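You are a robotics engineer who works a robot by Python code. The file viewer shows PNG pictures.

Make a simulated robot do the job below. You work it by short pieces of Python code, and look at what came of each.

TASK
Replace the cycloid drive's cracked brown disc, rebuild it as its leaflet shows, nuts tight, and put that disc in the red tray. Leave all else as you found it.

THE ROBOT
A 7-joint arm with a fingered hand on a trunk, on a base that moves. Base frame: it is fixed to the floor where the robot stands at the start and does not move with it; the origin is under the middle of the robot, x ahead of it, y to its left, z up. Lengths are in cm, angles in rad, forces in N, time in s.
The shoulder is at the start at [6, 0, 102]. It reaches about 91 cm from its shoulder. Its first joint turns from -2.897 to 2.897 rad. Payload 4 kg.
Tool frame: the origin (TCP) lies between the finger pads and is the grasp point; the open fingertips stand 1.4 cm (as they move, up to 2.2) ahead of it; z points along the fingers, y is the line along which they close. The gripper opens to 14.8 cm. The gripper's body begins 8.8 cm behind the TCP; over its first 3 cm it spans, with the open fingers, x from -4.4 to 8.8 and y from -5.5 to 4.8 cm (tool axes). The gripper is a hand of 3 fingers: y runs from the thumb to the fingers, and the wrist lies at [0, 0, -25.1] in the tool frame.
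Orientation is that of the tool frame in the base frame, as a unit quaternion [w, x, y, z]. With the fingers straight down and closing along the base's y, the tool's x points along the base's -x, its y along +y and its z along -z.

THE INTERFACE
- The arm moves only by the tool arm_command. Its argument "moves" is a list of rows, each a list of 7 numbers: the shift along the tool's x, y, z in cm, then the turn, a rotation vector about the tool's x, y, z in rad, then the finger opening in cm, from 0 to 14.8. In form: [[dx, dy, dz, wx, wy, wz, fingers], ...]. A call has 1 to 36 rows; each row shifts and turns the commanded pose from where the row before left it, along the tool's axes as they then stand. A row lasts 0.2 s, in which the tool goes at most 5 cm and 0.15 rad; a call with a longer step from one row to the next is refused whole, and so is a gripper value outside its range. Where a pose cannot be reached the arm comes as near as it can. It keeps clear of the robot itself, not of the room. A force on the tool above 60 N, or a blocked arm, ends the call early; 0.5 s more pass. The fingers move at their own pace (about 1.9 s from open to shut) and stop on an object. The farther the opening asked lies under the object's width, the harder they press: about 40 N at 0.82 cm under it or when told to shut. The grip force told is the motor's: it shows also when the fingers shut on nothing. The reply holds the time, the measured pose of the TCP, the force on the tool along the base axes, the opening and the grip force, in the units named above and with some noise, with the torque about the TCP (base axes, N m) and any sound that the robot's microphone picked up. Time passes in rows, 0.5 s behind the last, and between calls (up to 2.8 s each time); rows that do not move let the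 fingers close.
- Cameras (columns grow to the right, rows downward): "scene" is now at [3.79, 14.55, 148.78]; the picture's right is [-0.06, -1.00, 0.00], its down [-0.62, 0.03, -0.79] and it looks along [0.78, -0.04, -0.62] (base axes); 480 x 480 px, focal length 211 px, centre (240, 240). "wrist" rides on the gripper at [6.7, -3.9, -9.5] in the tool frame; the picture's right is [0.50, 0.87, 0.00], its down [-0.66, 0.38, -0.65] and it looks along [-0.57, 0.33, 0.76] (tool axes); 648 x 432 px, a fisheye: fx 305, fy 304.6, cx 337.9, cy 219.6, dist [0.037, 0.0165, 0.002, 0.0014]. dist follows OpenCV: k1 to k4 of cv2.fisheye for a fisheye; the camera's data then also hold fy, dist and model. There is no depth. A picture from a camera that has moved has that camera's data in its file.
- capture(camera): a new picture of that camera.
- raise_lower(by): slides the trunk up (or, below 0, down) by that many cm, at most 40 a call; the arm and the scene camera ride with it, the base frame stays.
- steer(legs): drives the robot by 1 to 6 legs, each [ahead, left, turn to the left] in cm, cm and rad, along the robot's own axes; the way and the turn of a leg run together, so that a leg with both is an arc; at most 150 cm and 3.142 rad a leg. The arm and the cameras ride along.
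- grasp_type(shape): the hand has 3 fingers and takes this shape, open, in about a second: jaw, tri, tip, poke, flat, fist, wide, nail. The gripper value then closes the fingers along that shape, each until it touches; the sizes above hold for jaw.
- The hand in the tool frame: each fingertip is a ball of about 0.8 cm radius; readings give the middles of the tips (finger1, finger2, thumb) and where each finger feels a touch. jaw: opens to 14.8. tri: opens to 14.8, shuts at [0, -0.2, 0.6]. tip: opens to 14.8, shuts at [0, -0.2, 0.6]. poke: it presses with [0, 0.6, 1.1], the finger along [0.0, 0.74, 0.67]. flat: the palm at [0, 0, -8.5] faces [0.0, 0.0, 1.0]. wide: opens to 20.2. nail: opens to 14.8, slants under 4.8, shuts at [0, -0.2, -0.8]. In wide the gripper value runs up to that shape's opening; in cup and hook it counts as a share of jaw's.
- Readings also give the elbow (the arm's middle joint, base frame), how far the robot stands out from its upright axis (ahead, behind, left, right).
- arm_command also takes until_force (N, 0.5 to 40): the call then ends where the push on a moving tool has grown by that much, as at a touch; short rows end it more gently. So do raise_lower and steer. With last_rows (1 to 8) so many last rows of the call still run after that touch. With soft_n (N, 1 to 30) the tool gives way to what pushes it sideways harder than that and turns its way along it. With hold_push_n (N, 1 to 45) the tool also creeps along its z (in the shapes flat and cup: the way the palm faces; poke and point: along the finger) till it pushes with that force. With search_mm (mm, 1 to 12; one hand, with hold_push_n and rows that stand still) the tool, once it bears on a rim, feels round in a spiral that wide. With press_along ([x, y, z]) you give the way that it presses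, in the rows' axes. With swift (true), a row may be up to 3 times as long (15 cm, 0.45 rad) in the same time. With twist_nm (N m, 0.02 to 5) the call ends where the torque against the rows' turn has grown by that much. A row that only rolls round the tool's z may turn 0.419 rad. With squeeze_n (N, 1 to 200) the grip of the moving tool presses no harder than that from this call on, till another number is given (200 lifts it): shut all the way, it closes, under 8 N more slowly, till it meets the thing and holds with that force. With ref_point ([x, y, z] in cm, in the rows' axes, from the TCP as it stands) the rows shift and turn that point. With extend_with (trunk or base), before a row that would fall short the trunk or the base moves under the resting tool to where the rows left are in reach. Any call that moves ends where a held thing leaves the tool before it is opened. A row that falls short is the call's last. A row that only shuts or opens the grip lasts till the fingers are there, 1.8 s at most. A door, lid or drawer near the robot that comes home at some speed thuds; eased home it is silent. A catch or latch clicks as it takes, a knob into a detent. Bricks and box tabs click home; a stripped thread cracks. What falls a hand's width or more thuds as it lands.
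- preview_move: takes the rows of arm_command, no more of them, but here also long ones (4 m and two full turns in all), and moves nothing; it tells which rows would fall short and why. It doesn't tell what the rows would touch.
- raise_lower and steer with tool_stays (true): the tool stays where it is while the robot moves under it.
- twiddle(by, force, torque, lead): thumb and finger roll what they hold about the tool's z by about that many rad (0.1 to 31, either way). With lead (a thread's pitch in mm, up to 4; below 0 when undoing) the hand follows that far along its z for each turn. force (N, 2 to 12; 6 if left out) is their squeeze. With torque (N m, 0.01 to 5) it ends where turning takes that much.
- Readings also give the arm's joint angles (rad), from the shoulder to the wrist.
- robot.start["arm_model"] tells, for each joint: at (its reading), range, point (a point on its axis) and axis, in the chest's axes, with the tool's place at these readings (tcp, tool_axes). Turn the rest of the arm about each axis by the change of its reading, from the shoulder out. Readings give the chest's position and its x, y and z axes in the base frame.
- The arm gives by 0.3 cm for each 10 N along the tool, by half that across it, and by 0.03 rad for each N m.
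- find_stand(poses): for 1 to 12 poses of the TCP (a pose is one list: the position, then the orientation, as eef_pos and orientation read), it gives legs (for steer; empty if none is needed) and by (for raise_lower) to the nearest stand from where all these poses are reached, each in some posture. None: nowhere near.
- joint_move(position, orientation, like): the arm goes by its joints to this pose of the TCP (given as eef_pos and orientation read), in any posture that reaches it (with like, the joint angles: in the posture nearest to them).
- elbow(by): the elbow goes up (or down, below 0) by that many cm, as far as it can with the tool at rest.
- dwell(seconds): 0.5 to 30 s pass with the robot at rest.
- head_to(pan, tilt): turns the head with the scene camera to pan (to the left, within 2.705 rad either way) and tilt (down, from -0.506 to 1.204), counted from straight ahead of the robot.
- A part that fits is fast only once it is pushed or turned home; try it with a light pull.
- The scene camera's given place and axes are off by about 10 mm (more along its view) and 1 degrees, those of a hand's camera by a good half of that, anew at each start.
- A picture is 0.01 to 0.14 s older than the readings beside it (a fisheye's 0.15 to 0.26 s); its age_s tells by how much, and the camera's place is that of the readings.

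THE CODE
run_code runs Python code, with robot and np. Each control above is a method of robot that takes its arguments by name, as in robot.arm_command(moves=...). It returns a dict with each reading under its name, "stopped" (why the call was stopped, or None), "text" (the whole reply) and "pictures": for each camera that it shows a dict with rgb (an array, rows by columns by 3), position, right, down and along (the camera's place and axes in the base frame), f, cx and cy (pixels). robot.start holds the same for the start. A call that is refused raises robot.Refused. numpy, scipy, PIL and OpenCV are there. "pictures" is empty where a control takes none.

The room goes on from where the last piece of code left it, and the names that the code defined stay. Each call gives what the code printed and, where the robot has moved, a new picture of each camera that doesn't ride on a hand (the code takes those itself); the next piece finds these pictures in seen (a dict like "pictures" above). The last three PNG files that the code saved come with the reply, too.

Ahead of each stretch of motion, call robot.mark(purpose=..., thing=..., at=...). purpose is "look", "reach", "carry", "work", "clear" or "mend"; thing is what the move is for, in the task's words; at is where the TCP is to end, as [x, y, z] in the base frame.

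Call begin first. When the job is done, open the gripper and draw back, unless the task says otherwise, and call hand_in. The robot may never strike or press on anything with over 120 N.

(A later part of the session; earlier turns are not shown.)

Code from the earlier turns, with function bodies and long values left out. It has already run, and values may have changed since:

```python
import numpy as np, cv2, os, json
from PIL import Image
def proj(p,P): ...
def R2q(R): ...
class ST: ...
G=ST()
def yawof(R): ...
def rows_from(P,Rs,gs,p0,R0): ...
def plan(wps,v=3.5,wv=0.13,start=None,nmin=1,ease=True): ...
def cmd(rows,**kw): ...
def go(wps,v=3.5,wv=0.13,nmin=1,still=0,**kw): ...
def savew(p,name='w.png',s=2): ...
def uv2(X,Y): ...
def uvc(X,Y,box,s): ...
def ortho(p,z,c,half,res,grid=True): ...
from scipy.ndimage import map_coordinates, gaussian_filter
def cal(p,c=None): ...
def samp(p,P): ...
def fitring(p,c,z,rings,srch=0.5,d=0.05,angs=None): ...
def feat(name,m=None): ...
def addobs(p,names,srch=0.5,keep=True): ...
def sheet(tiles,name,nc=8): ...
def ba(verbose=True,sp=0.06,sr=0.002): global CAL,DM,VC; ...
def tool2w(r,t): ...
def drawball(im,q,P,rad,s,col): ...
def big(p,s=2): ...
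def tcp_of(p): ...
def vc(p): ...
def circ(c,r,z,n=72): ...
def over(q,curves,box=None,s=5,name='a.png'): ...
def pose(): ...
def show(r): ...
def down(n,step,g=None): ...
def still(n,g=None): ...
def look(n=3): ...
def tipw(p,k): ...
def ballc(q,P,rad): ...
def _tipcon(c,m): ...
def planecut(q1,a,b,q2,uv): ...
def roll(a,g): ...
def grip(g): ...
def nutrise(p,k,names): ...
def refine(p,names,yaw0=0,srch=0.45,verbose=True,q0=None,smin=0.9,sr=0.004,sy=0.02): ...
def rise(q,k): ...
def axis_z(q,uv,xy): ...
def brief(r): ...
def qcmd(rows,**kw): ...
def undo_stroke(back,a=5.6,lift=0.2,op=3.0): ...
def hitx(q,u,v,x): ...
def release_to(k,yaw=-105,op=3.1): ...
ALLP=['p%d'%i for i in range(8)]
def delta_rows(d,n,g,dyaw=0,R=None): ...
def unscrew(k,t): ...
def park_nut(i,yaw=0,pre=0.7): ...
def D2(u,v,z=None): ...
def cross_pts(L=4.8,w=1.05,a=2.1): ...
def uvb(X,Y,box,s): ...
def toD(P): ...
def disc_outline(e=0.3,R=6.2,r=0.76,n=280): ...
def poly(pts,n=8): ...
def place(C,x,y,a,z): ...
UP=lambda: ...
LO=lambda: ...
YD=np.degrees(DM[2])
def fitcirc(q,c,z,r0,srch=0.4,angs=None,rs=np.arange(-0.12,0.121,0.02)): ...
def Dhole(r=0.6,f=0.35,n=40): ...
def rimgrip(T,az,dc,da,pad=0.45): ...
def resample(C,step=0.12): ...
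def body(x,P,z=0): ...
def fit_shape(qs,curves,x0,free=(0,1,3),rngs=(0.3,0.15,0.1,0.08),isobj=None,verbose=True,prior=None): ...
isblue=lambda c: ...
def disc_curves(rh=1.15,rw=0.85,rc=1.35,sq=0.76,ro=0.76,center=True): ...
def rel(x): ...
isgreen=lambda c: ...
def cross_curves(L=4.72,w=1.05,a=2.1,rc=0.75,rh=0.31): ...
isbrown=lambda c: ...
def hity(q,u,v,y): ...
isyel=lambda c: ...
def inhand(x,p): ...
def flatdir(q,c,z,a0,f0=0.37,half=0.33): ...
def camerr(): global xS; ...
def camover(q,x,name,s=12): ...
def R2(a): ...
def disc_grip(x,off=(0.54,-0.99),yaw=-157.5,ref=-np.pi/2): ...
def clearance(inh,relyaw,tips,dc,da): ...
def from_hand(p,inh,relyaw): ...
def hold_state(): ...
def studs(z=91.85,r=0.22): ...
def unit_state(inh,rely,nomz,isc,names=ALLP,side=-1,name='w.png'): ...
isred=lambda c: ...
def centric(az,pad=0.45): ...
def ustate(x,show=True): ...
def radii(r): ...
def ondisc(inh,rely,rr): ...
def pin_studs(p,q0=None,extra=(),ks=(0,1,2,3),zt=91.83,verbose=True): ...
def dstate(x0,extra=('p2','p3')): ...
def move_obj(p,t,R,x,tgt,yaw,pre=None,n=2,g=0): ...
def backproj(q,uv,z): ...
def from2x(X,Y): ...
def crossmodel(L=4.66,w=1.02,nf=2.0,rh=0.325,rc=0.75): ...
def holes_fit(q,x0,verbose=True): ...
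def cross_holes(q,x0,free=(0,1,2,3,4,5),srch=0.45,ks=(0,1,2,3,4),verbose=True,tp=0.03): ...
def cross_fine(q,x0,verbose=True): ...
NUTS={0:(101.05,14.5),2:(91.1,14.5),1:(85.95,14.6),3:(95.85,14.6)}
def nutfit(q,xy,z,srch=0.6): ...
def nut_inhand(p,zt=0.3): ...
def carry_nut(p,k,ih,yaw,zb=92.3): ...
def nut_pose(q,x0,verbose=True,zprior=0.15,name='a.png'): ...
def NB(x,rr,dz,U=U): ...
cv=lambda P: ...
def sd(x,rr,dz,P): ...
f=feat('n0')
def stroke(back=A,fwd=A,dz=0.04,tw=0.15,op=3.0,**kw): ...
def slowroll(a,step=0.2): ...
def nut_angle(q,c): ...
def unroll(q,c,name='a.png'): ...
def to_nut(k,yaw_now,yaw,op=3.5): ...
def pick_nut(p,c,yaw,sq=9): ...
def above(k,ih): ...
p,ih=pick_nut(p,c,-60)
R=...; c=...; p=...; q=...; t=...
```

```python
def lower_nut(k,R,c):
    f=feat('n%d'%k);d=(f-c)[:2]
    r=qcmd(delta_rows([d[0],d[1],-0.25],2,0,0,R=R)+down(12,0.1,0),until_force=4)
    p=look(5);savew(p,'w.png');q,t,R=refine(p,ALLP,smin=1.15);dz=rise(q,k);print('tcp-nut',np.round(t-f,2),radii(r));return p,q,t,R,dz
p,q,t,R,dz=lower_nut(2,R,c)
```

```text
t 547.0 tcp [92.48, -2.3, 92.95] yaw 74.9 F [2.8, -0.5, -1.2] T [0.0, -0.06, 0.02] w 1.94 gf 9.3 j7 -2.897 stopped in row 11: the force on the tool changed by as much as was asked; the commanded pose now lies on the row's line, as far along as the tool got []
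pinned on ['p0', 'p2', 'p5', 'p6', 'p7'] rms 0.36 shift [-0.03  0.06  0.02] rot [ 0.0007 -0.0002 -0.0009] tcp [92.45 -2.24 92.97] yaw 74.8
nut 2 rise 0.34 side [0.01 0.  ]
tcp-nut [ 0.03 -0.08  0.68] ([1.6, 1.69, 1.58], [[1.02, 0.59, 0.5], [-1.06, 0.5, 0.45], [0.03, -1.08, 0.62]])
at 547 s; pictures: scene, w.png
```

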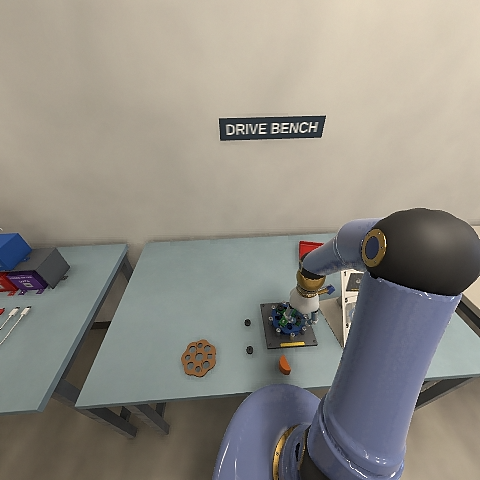

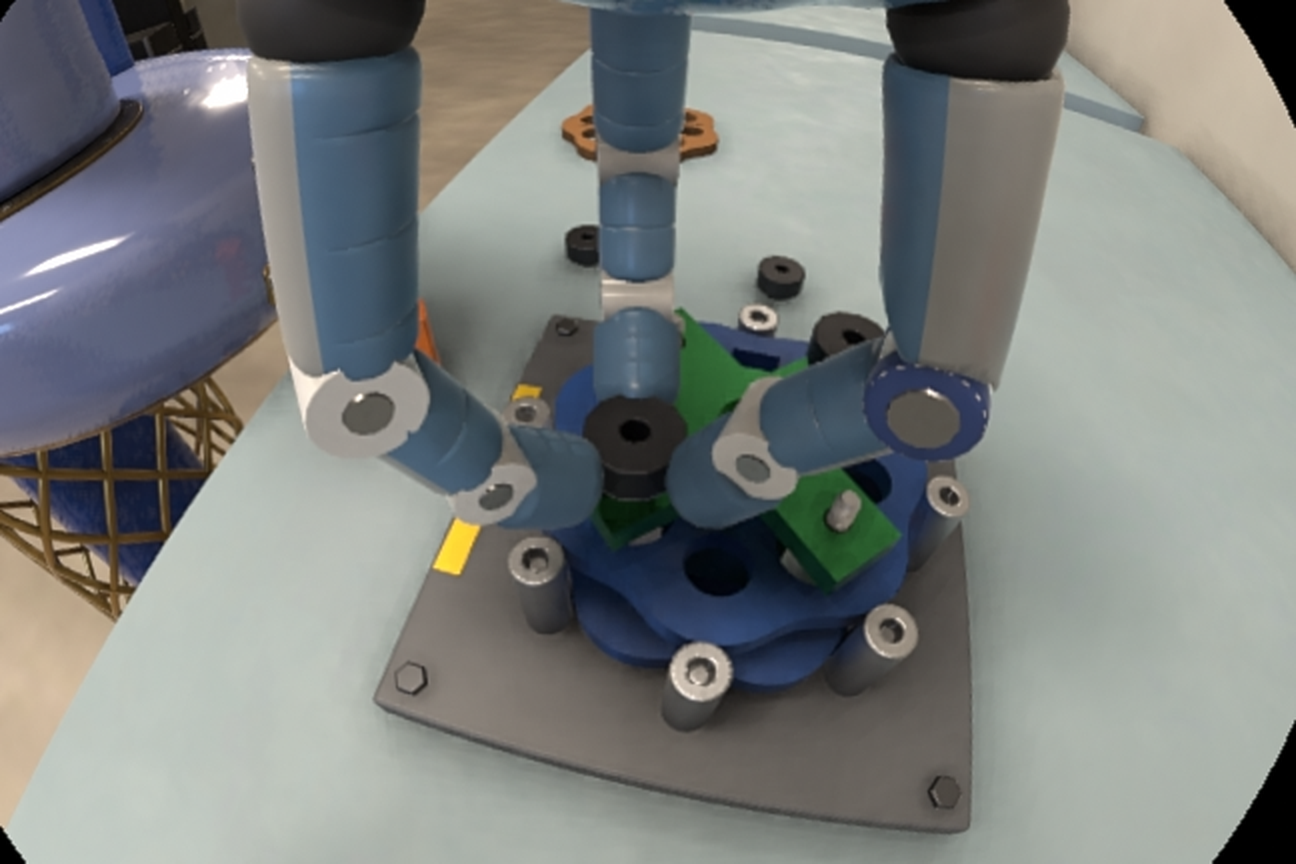

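```python
def lag(r):
    tc=r.get('touch') or [None]*3
    return [None if a is None else round(float(np.degrees(np.arctan2(a[1],a[0]))-b)) for a,b in zip(tc,(30,150,-90))]
def run_down(k,t,R,B=6.2,last=4.2):
    f=feat('n%d'%k);robot.mark(purpose="work",thing="screw the nut down tight",at=[f[0],f[1],92.55])
    d=(f-t)[:2]
    qcmd(delta_rows([d[0],d[1],-0.15],1,0,R=R)+roll(B,0),twist_nm=0.15)
    if G.r['stopped']: return
    for i in range(4):
        b=B if i<3 else last
        qcmd(grip(2.9)+down(1,0.1 if i<3 else 0.05,2.9)+roll(-b,2.9)+grip(0),squeeze_n=15)
        r=qcmd(roll(b,0),twist_nm=0.15);print('lag',lag(r))
        if r['stopped']: break
def nut_state(k):
    f=feat('n%d'%k);p=look(10);savew(p,'w.png');q,t,R=refine(p,ALLP,smin=1.15);dz=rise(q,k)
    c,s=fitring(q,f[:2],f[2],[(0.3,-1),(1.09,0)],0.3);print('tcp-nut',np.round(t-f,2),'angle',nut_angle(q,c),radii(G.r));return p,q,t,R
run_down(2,t,R)
p,q,t,R=nut_state(2)
```

```text
t 550.7 tcp [92.48, -2.13, 92.85] yaw 79.6 F [2.1, -1.9, 1.9] T [-0.07, -0.03, 0.05] w 1.9 gf 9.5 j7 2.457  []
t 556.7 tcp [92.32, -2.15, 92.69] yaw 75.1 F [0.3, -0.8, 0.2] T [-0.02, -0.05, 0.04] w 1.74 gf 10.0 j7 -2.869  []
t 560.7 tcp [92.39, -2.18, 92.74] yaw 80.2 F [0.0, -0.6, -2.6] T [0.02, -0.01, 0.03] w 1.64 gf 10.9 j7 2.45  []
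lag [5, 1, 0]
t 566.4 tcp [92.3, -1.97, 92.63] yaw 75.1 F [-0.3, 0.9, -0.3] T [0.01, -0.01, 0.0] w 1.68 gf 10.6 j7 -2.887  []
t 569.9 tcp [92.28, -2.02, 92.76] yaw 79.7 F [0.0, 2.7, -0.8] T [0.03, 0.03, 0.07] w 1.69 gf 15.3 j7 2.438  []
lag [1, -2, 9]
t 575.6 tcp [92.3, -2.29, 92.73] yaw 75.1 F [0.2, -0.6, 0.8] T [0.01, 0.01, -0.03] w 2.0 gf 10.0 j7 -2.871  []
t 579.0 tcp [92.32, -2.21, 92.63] yaw 79.8 F [-3.2, 0.0, 0.0] T [-0.02, 0.02, 0.02] w 1.92 gf 14.5 j7 2.45  []
lag [-8, 6, -6]
t 583.8 tcp [92.18, -2.07, 92.84] yaw -39.3 F [0.5, 1.0, -0.2] T [-0.01, 0.02, 0.0] w 1.93 gf 10.6 j7 -1.101  []
t 586.8 tcp [92.17, -2.54, 92.59] yaw 120.1 F [-6.4, -3.6, 1.0] T [0.03, -0.03, 0.09] w 1.89 gf 14.4 j7 1.869 stopped in row 10: the torque grew by the amount asked; the commanded pose is now the measured one []
lag [53, 3, 0]
pinned on ['p0', 'p1', 'p5', 'p6', 'p7'] rms 0.31 shift [0.02 0.13 0.01] rot [-0.0035  0.0017 -0.0211] tcp [92.19 -2.4  92.6 ] yaw 118.9
nut 2 rise 0.08 side [0.01 0.02]
tcp-nut [-0.23 -0.24  0.31] angle (10.8, 0.004, 75) ([1.32, 1.31, 1.97], [[0.1, 0.77, 0.24], [-0.93, 0.48, 0.43], [0.01, -1.52, 0.6]])
at 587 s; pictures: scene, w.png
```

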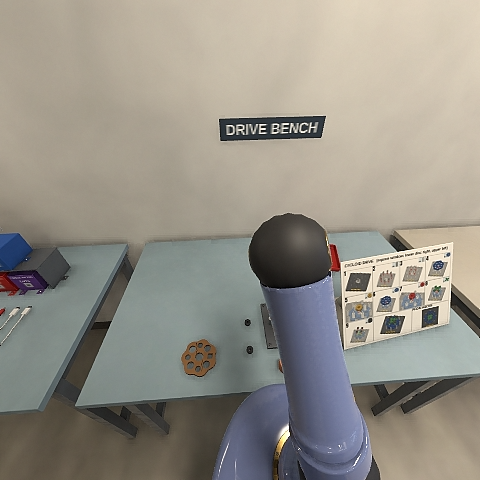

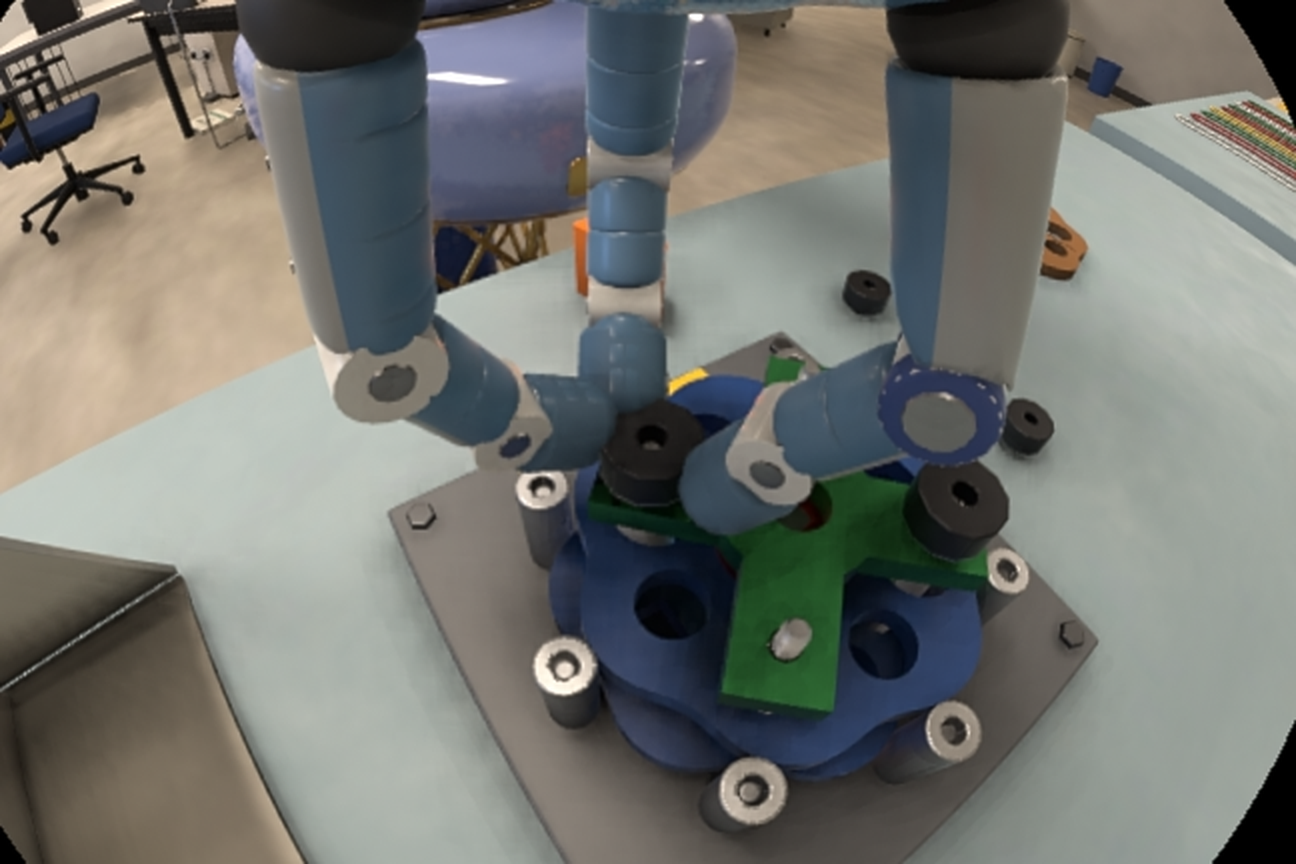

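```python
f=feat('n2')
d=np.array([f[0],f[1],92.56])-t
r=qcmd(grip(3.0)+delta_rows(d*[0.8,0.8,1],1,3.0,R=R)+roll(-0.4,3.0)+still(2,3.0))
p=look(16);q,t,R=refine(p,ALLP,smin=1.15);rise(q,2);c,s=fitring(q,f[:2],f[2],[(0.3,-1),(1.09,0)],0.3);print(np.round(t-f,2),np.round(t-c,2),nut_angle(q,c));oA=unroll(q,c,None)
d=np.r_[(c[:2]+f[:2])/2,92.56]-t
r=qcmd((delta_rows(d,1,3.0,R=R) if np.linalg.norm(d)>0.1 else [])+grip(0)+still(1,0));print(radii(r))
r=qcmd(roll(0.4,0),twist_nm=0.25);print(radii(r),lag(r))
r=qcmd(grip(3.0)+still(1,3.0))
p=look(16);savew(p,'w.png');q,t,R=refine(p,ALLP,smin=1.15);rise(q,2);c,s=fitring(q,f[:2],f[2],[(0.3,-1),(1.09,0)],0.3);print(np.round(t-f,2),nut_angle(q,c));oB=unroll(q,c,None)
o=np.vstack([oA[110:200],oB[110:200]]);Image.fromarray(o).resize((1350,o.shape[0]*3)).save('a.png')
```

```text
t 590.2 tcp [92.63, -2.2, 92.52] yaw 143.2 F [0.21, 0.13, 0.81] T [0.04, -0.03, -0.01] w 2.93 gf 0.1 j7 1.541  []
pinned on ['p1', 'p6', 'p7'] rms 0.02 shift [ 0.02 -0.03 -0.01] rot [-0.0004  0.0001 -0.0004] tcp [92.65 -2.23 92.51] yaw 143.2
nut 2 rise 0.05 side [0.   0.01]
[ 0.24 -0.07  0.23] [ 0.27 -0.09  0.23] (-14.2, 0.008, 142)
t 591.6 tcp [92.46, -2.21, 92.48] yaw 143.2 F [0.13, 0.4, 1.42] T [-0.01, -0.03, 0.01] w 1.38 gf 10.7 j7 1.546  []
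([1.3, 1.24, 1.41], [[0.95, 0.59, 0.45], [-0.95, 0.53, 0.47], [0.01, -1.19, 0.66]])
t 592.3 tcp [92.48, -2.19, 92.62] yaw 120.4 F [1.9, 0.0, 0.1] T [0.0, -0.02, 0.06] w 1.26 gf 13.7 j7 1.878  []
([1.26, 1.41, 1.41], [[1.03, 0.27, 0.45], [-0.74, 0.85, 0.49], [-0.07, -1.2, 0.66]]) [-15, -19, -3]
t 593.6 tcp [92.43, -2.22, 92.63] yaw 120.3 F [0.73, 0.3, -0.38] T [-0.01, 0.03, -0.02] w 3.12 gf 0.1 j7 1.88  []
pinned on ['p0', 'p1', 'p6', 'p7'] rms 0.23 shift [-0.1   0.03 -0.03] rot [-0.0024  0.0021 -0.0018] tcp [92.33 -2.19 92.6 ] yaw 120.2
nut 2 rise 0.07 side [0.02 0.03]
[-0.09 -0.02  0.32] (-14.2, 0.009, 108)
at 594 s; pictures: scene, w.png, a.png
```

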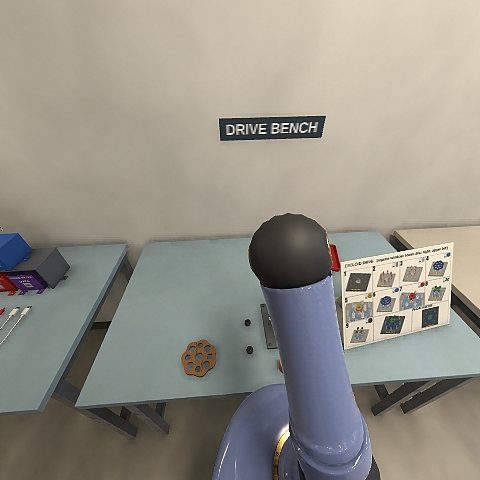

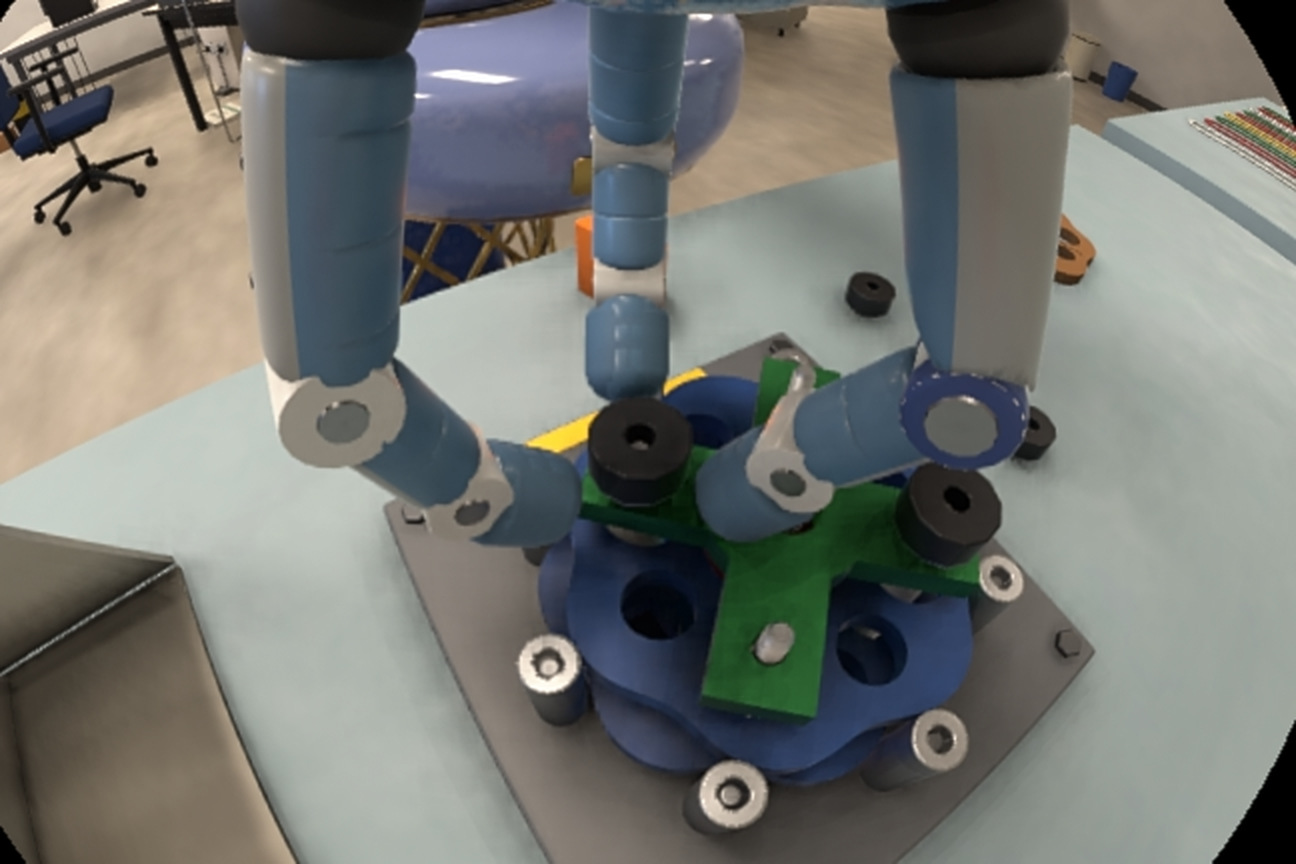

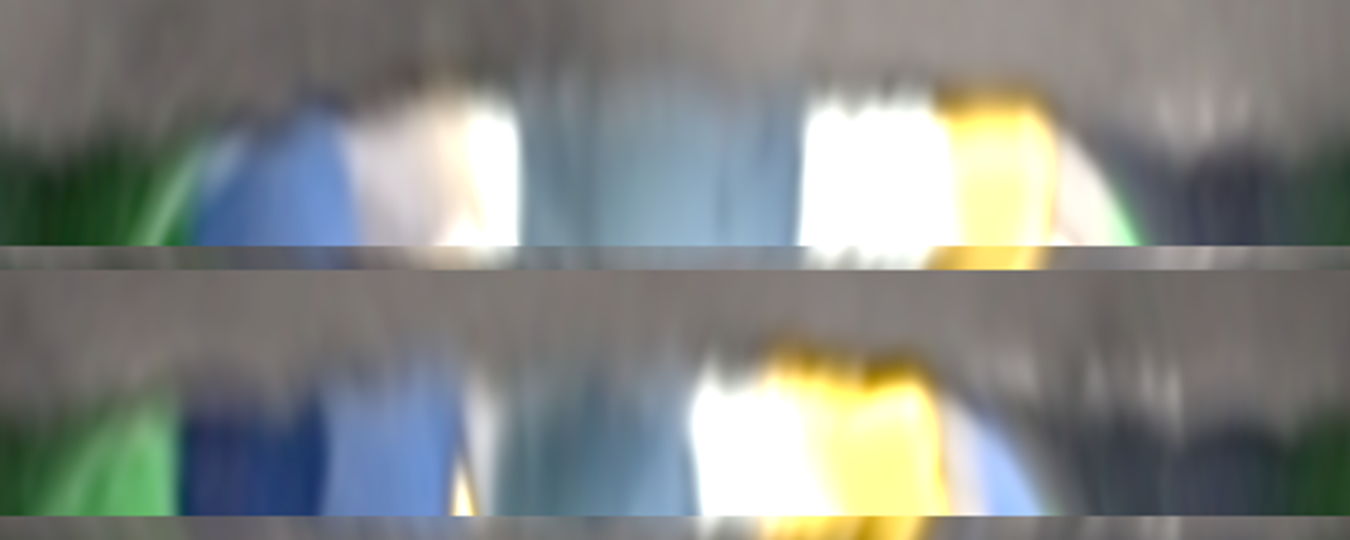

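```python
p,c,s=to_nut(1,yawof(R)-360,-62)
if s>1.2:
    p,ih=pick_nut(p,c,-58)
    if G.r['width']>1.3 and np.hypot(ih[0],ih[1])<0.5:
        r=carry_nut(p,1,ih,78)
        p,q,t,R,c=above(1,ih)
```

```text
t 599.1 tcp [85.81, 14.77, 88.74] yaw -62.0 F [-0.14, 0.58, -0.29] T [-0.02, 0.04, 0.0] w 3.53 gf 0.0 j7 -0.297  []
nut 1 [85.99 14.66 86.4 ] 1.67
t 601.5 tcp [85.92, 14.74, 86.45] yaw -58.1 F [0.19, 0.08, 0.03] T [-0.05, 0.02, -0.01] w 1.91 gf 9.1 j7 -0.377  []
([1.69, 1.66, 1.69], [[1.01, 0.66, 0.49], [-1.06, 0.54, 0.59], [0.05, -1.07, 0.58]])
in hand [ 0.17 -0.1   0.05] 1.48
t 606.2 tcp [92.37, 2.82, 93.93] yaw 78.4 F [0.13, 0.07, -0.35] T [0.0, 0.03, 0.02] w 1.92 gf 8.6 j7 -2.925  []
([1.61, 1.73, 1.69], [[0.99, 0.55, 0.48], [-1.02, 0.54, 0.45], [0.12, -1.08, 0.57]])
pinned on ['p0', 'p4', 'p5'] rms 0.11 shift [0.01 0.05 0.03] rot [ 0.0003  0.0001 -0.0022] tcp [92.38  2.87 93.97] yaw 78.2
nut in hand [ 0.2  -0.08  0.05] off stud [ 0.07 -0.13  1.63] 1.67
at 606 s; pictures: scene, b.png, w.png, a.png
```

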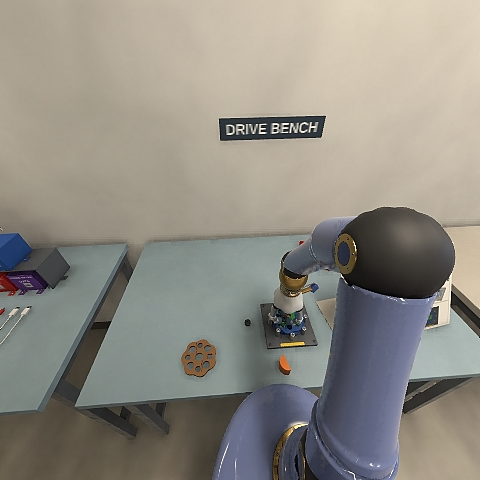

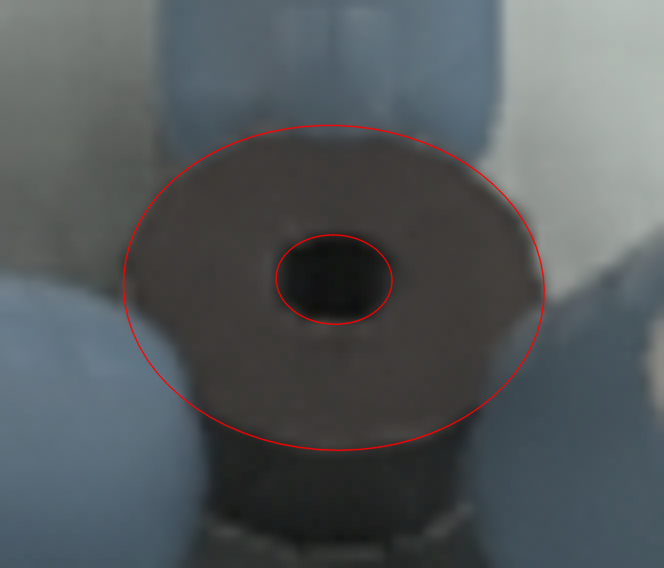

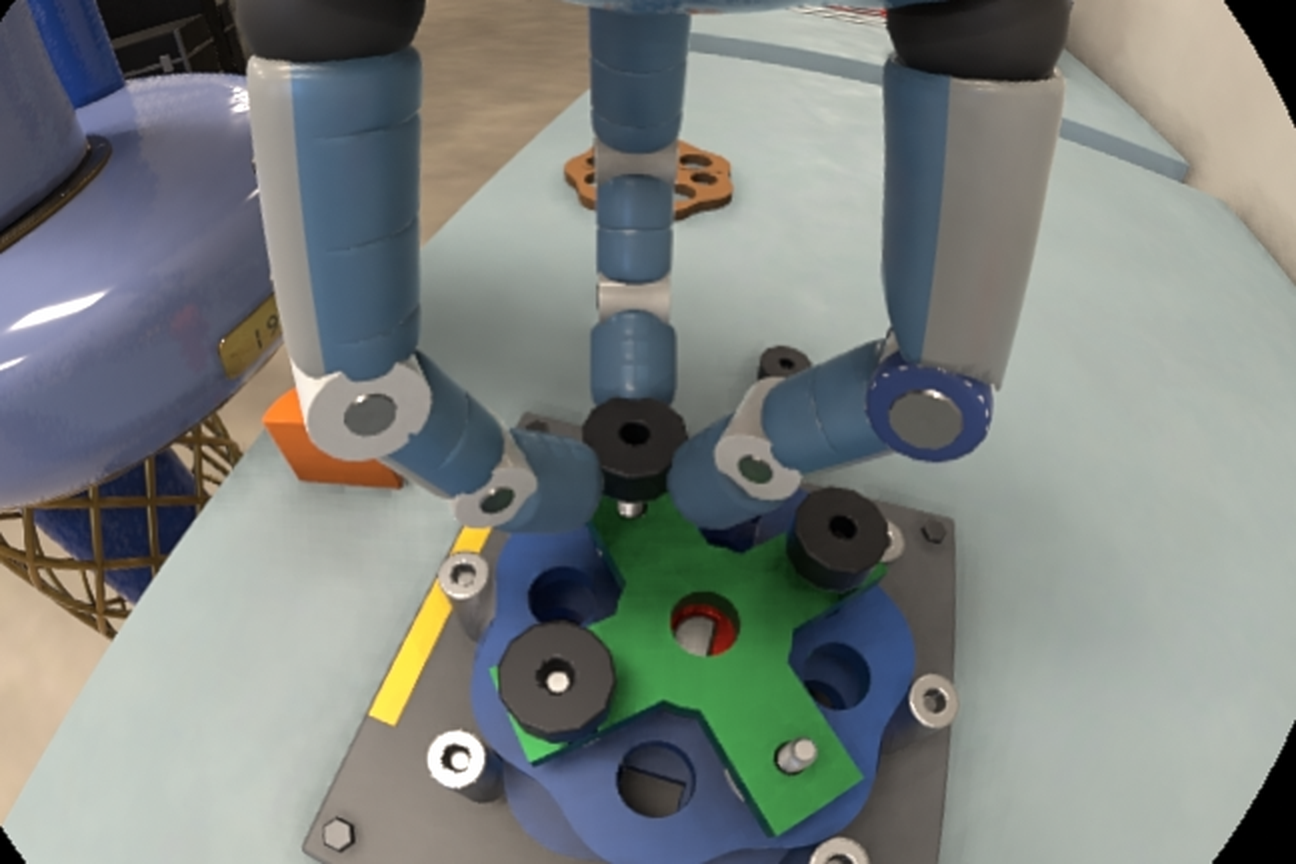

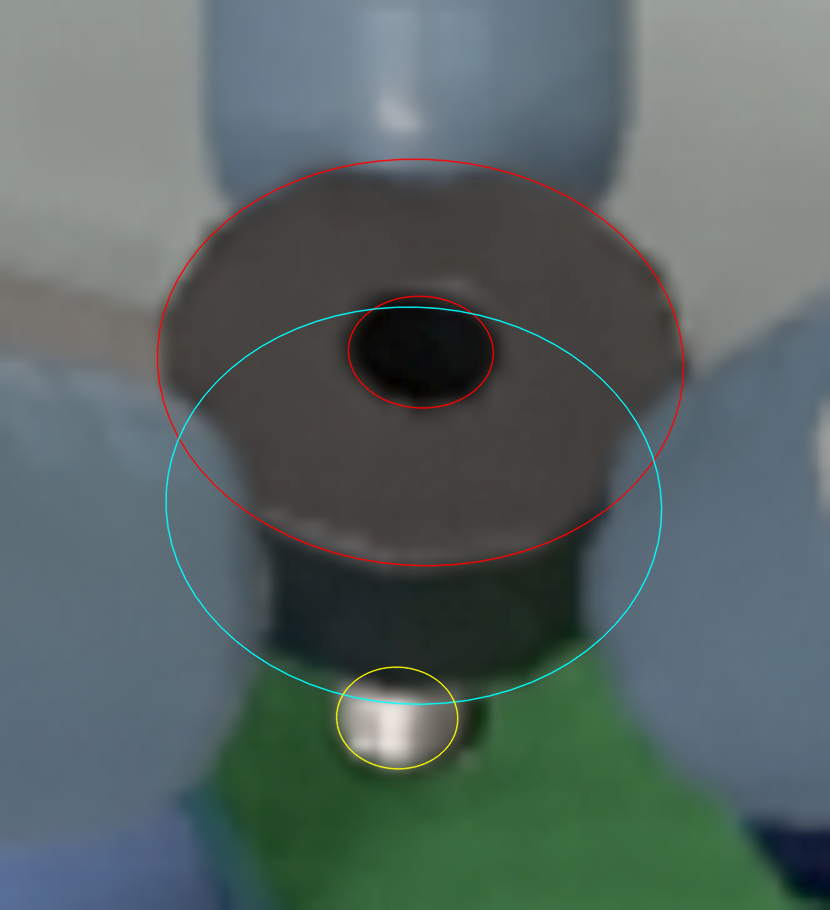

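```python
def nut_over(q,t,R,k):
    """depth along the view chosen so that the nut lies on the fingers' middle"""
    tc=np.array(G.r['touch']).mean(0);best=None
    for z in np.arange(0.05,0.5,0.05):
        c,s=fitring(q,t[:2],t[2]-z,[(0.3,-1),(1.09,0)],0.5);ih=R.inv().apply(c-t);e=np.hypot(ih[0]-tc[0],ih[1]-tc[1])+0.3*abs(z-0.25)
        if best is None or e<best[0]: best=(e,c,ih)
    print('in hand',np.round(best[2],2),'off stud',np.round(best[1]-feat('n%d'%k),2));return best[1]
c=nut_over(q,t,R,1)
p,q,t,R,dz=lower_nut(1,R,c)
```

```text
in hand [ 0.05 -0.01  0.25] off stud [0.03 0.03 1.43]
t 608.8 tcp [92.34, 2.78, 92.98] yaw 78.3 F [0.0, 0.8, -1.3] T [0.0, -0.01, 0.0] w 1.96 gf 8.9 j7 -2.92 stopped in row 10: the force on the tool changed by as much as was asked; the commanded pose now lies on the row's line, as far along as the tool got []
pinned on ['p0', 'p4', 'p5'] rms 0.15 shift [ 0.04 -0.02  0.01] rot [ 0.0006  0.0018 -0.0023] tcp [92.37  2.76 92.99] yaw 78.2
nut 1 rise 0.35 side [0.03 0.01]
tcp-nut [ 0.02 -0.04  0.71] ([1.75, 1.7, 1.69], [[0.92, 0.63, 0.56], [-0.98, 0.56, 0.56], [0.14, -1.09, 0.59]])
at 609 s; pictures: scene, w.png
```

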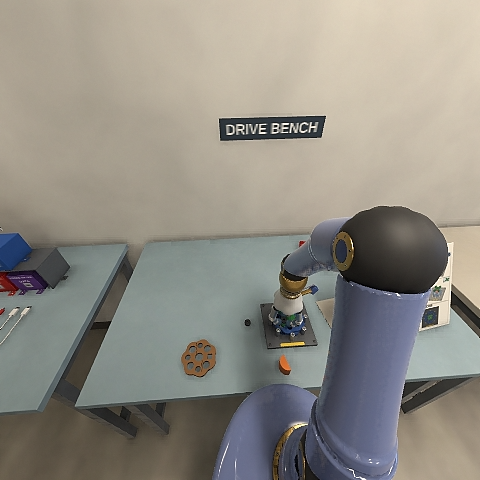

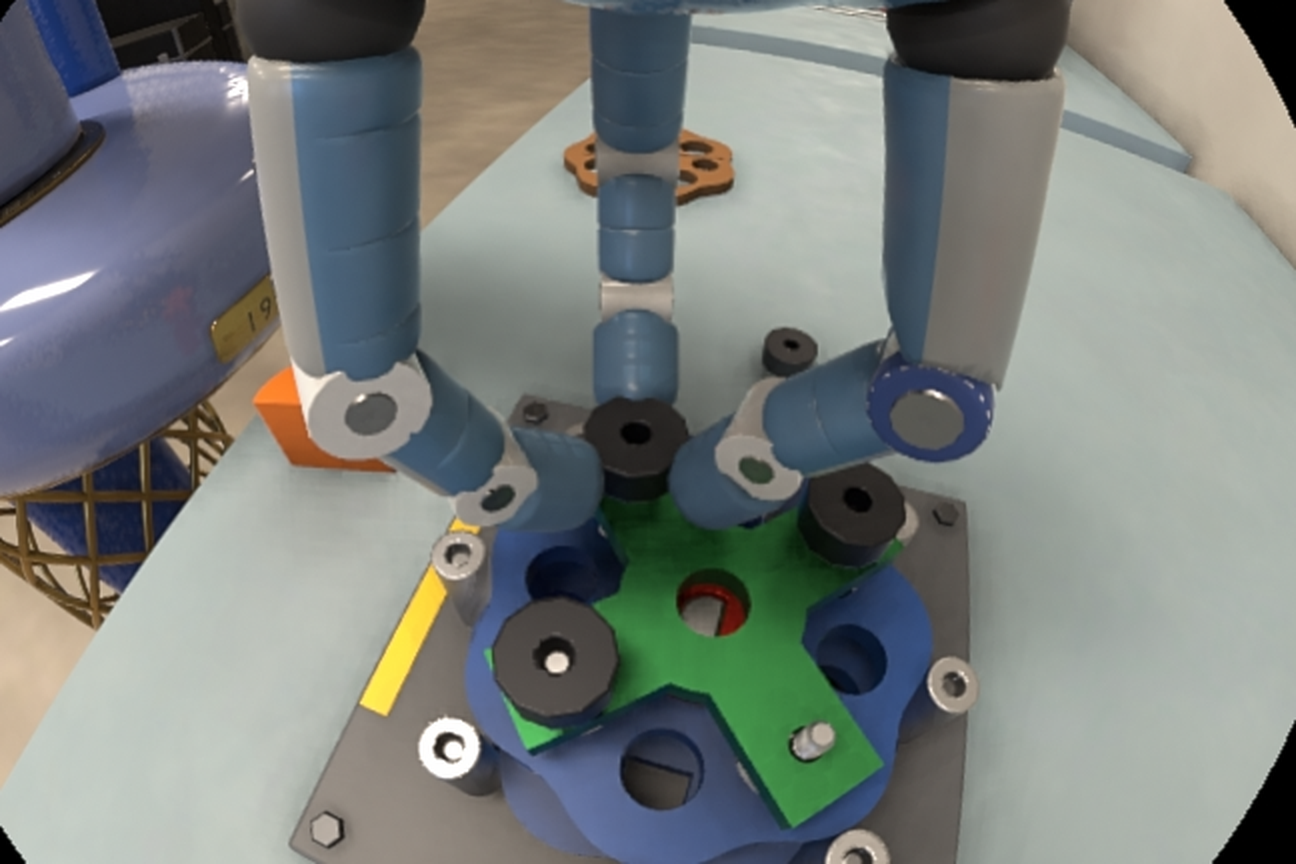

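```python
run_down(1,t,R)
p,q,t,R=nut_state(1)
```

```text
t 612.5 tcp [92.45, 2.95, 92.81] yaw 82.6 F [-0.2, -3.1, 0.4] T [-0.04, 0.03, 0.02] w 1.98 gf 8.6 j7 2.407  []
t 618.4 tcp [92.35, 2.85, 92.8] yaw 78.1 F [-0.3, 0.0, 0.0] T [-0.01, 0.01, 0.02] w 1.94 gf 10.5 j7 -2.902  []
t 621.8 tcp [92.35, 2.77, 92.62] yaw 82.6 F [2.7, -1.2, -0.7] T [0.04, -0.02, 0.02] w 1.88 gf 15.5 j7 2.4  []
lag [0, 6, 5]
t 627.9 tcp [92.23, 2.98, 92.5] yaw 78.2 F [-3.1, 0.8, -0.3] T [-0.01, 0.06, 0.05] w 1.76 gf 15.6 j7 -2.882  []
t 631.3 tcp [92.3, 2.99, 92.49] yaw 83.0 F [-2.2, 2.2, 0.2] T [-0.01, 0.02, 0.05] w 1.55 gf 14.5 j7 2.391  []
lag [-2, 3, -4]
t 637.0 tcp [92.3, 2.89, 92.68] yaw 78.1 F [-1.6, 6.6, 12.4] T [0.08, -0.12, -0.01] w 1.22 gf 8.4 j7 -2.89  []
t 640.2 tcp [91.66, 2.14, 92.43] yaw -115.3 F [-4.7, -2.3, -0.6] T [0.01, -0.04, 0.05] w 0.78 gf 15.4 j7 0.058 stopped in row 10: the force on the tool passed its limit at 75 N (the readings are from after the stop); the commanded pose is now the measured one []
lag [None, None, -8]
pinned on ['p0', 'p1', 'p2', 'p3', 'p6'] rms 0.19 shift [ 0.08  0.03 -0.13] rot [-0.0019 -0.0006  0.0029] tcp [91.74  2.16 92.3 ] yaw -115.1
nut 1 rise -0.01 side [-0.01 -0.  ]
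tcp-nut [-0.61 -0.64  0.02] angle (12.4, 0.02, 56) ([1.02, 0.58, 0.67], [None, None, [-0.08, -0.59, 0.73]])
at 640 s; hardest force stop 75 N; pictures: scene, w.png
```

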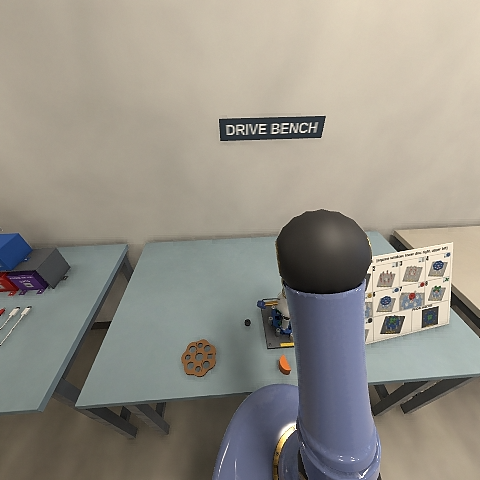

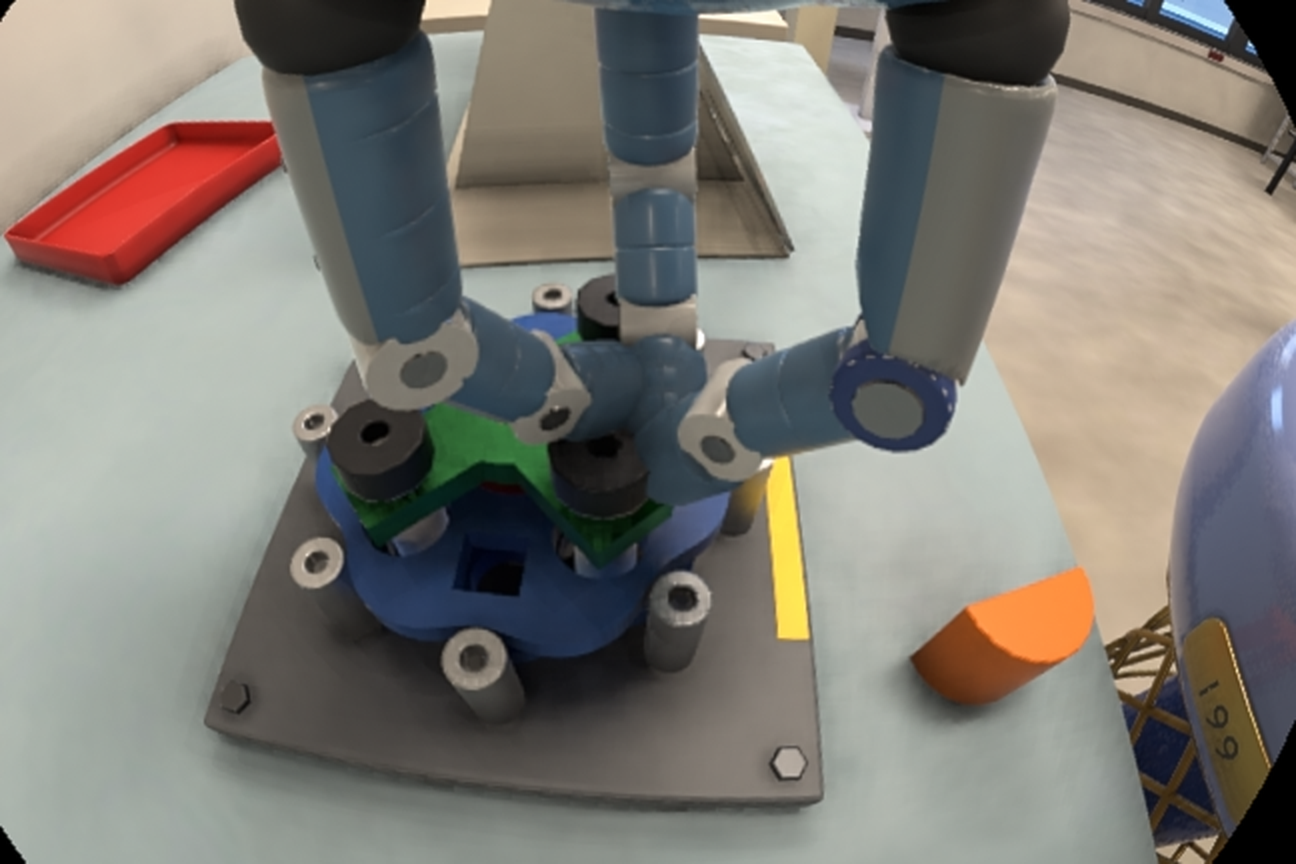

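```python
f=feat('n1');robot.mark(purpose="mend",thing="third nut: take it again",at=[f[0],f[1],92.68])
r=qcmd(down(1,-0.4,0)+down(2,-0.8,0)+grip(3.1)+delta_rows([f[0]-t[0],f[1]-t[1],0],2,3.1,R=R)+roll(-3.2,3.1)+still(2,3.1))
p=look(10);savew(p,'w.png');q,t,R=refine(p,ALLP,smin=1.15);print(np.round(t-f,2))
for k in range(3): rise(q,k)
x=cross_fine(q,np.r_[D2(0,0,90.88),np.radians(YD),0,0]);print(rel(x))
```

```text
t 644.8 tcp [92.27, 2.57, 94.47] yaw 67.7 F [0.24, -0.29, 0.05] T [-0.01, -0.01, -0.01] w 3.16 gf 0.1 j7 -2.775  []
pinned on ['p0', 'p4', 'p5', 'p7'] rms 0.13 shift [-0.01  0.1  -0.12] rot [ 0.0009  0.0002 -0.0043] tcp [92.26  2.67 94.35] yaw 67.5
[-0.09 -0.13  2.07]
nut 0 rise -0.05 side [ 0.05 -0.03]
nut 1 rise 0.08 side [0.03 0.  ]
nut 2 rise -0.05 side [0. 0.]
fine [94.88  0.37 90.87] yaw -0.18 tilt [ 0.001 -0.013] dil [ 0.082 -0.036  0.066] n 71 med 0.11
([0.02, 0.02, 90.87], -0.95)
at 645 s; pictures: scene, w.png
```

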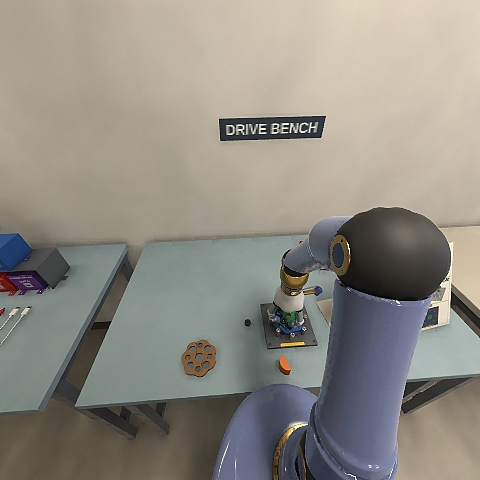

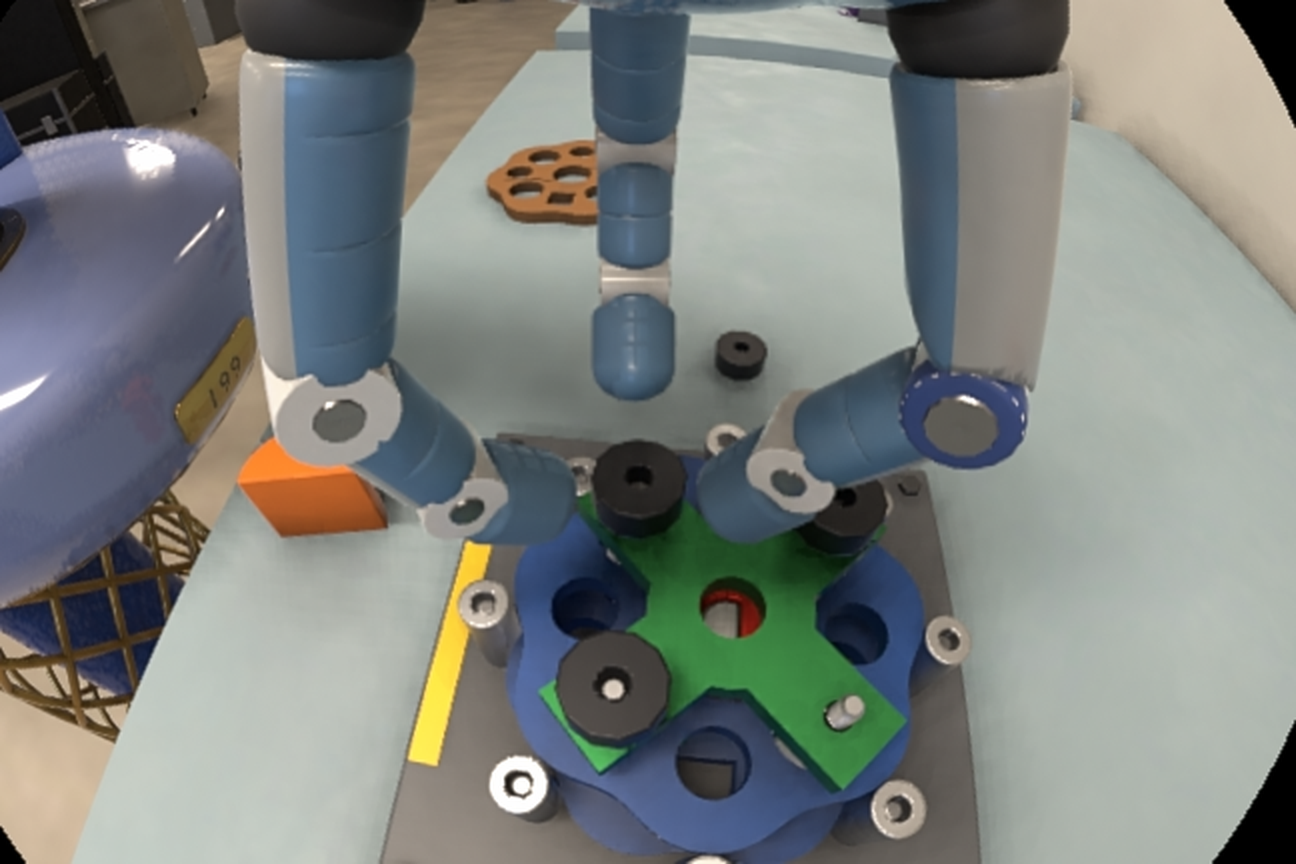

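```python
robot.mark(purpose="work",thing="screw the nut down tight",at=[f[0],f[1],92.66])
d=np.array([f[0],f[1],92.68])-t
r=qcmd(delta_rows([d[0],d[1],d[2]*0.4],1,3.1,R=R)+down(2,-d[2]*0.3,3.1)+still(1,3.1)+grip(0),squeeze_n=15);print(radii(r))
def okgrip(r):
    tc=r.get('touch') or [None]
    return all(a is not None for a in tc) and r['width']>1.3 and np.linalg.norm(r['force'])<7
if okgrip(r):
    r=qcmd(roll(6.0,0),twist_nm=0.15);print(radii(r),lag(r))
p,q,t,R=nut_state(1)
```

```text
t 646.8 tcp [92.34, 2.81, 92.86] yaw 67.6 F [0.03, 0.23, 0.36] T [-0.03, -0.04, -0.03] w 1.82 gf 15.6 j7 -2.761  []
([1.71, 1.6, 1.79], [[1.07, 0.49, 0.51], [-0.93, 0.52, 0.57], [-0.03, -1.16, 0.59]])
t 650.6 tcp [92.18, 2.25, 92.77] yaw 84.5 F [-4.4, -5.6, -0.3] T [0.01, 0.12, 0.14] w 1.81 gf 14.8 j7 2.328 stopped in row 15: the torque grew by the amount asked; the commanded pose is now the measured one []
([1.33, 1.55, 1.75], [[0.47, 0.55, 0.4], [-0.69, 0.9, 1.01], [-0.19, -1.21, 0.54]]) [19, -23, -9]
pinned on ['p0', 'p4', 'p5'] rms 0.11 shift [0.04 0.15 0.01] rot [ 0.0005 -0.     -0.0037] tcp [92.22  2.4  92.78] yaw 84.3
nut 1 rise -0.04 side [0.04 0.01]
tcp-nut [-0.14 -0.4   0.5 ] angle (-11.9, 0.008, 100) ([1.33, 1.55, 1.75], [[0.47, 0.55, 0.4], [-0.69, 0.9, 1.01], [-0.19, -1.21, 0.54]])
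at 651 s; pictures: scene, w.png
```

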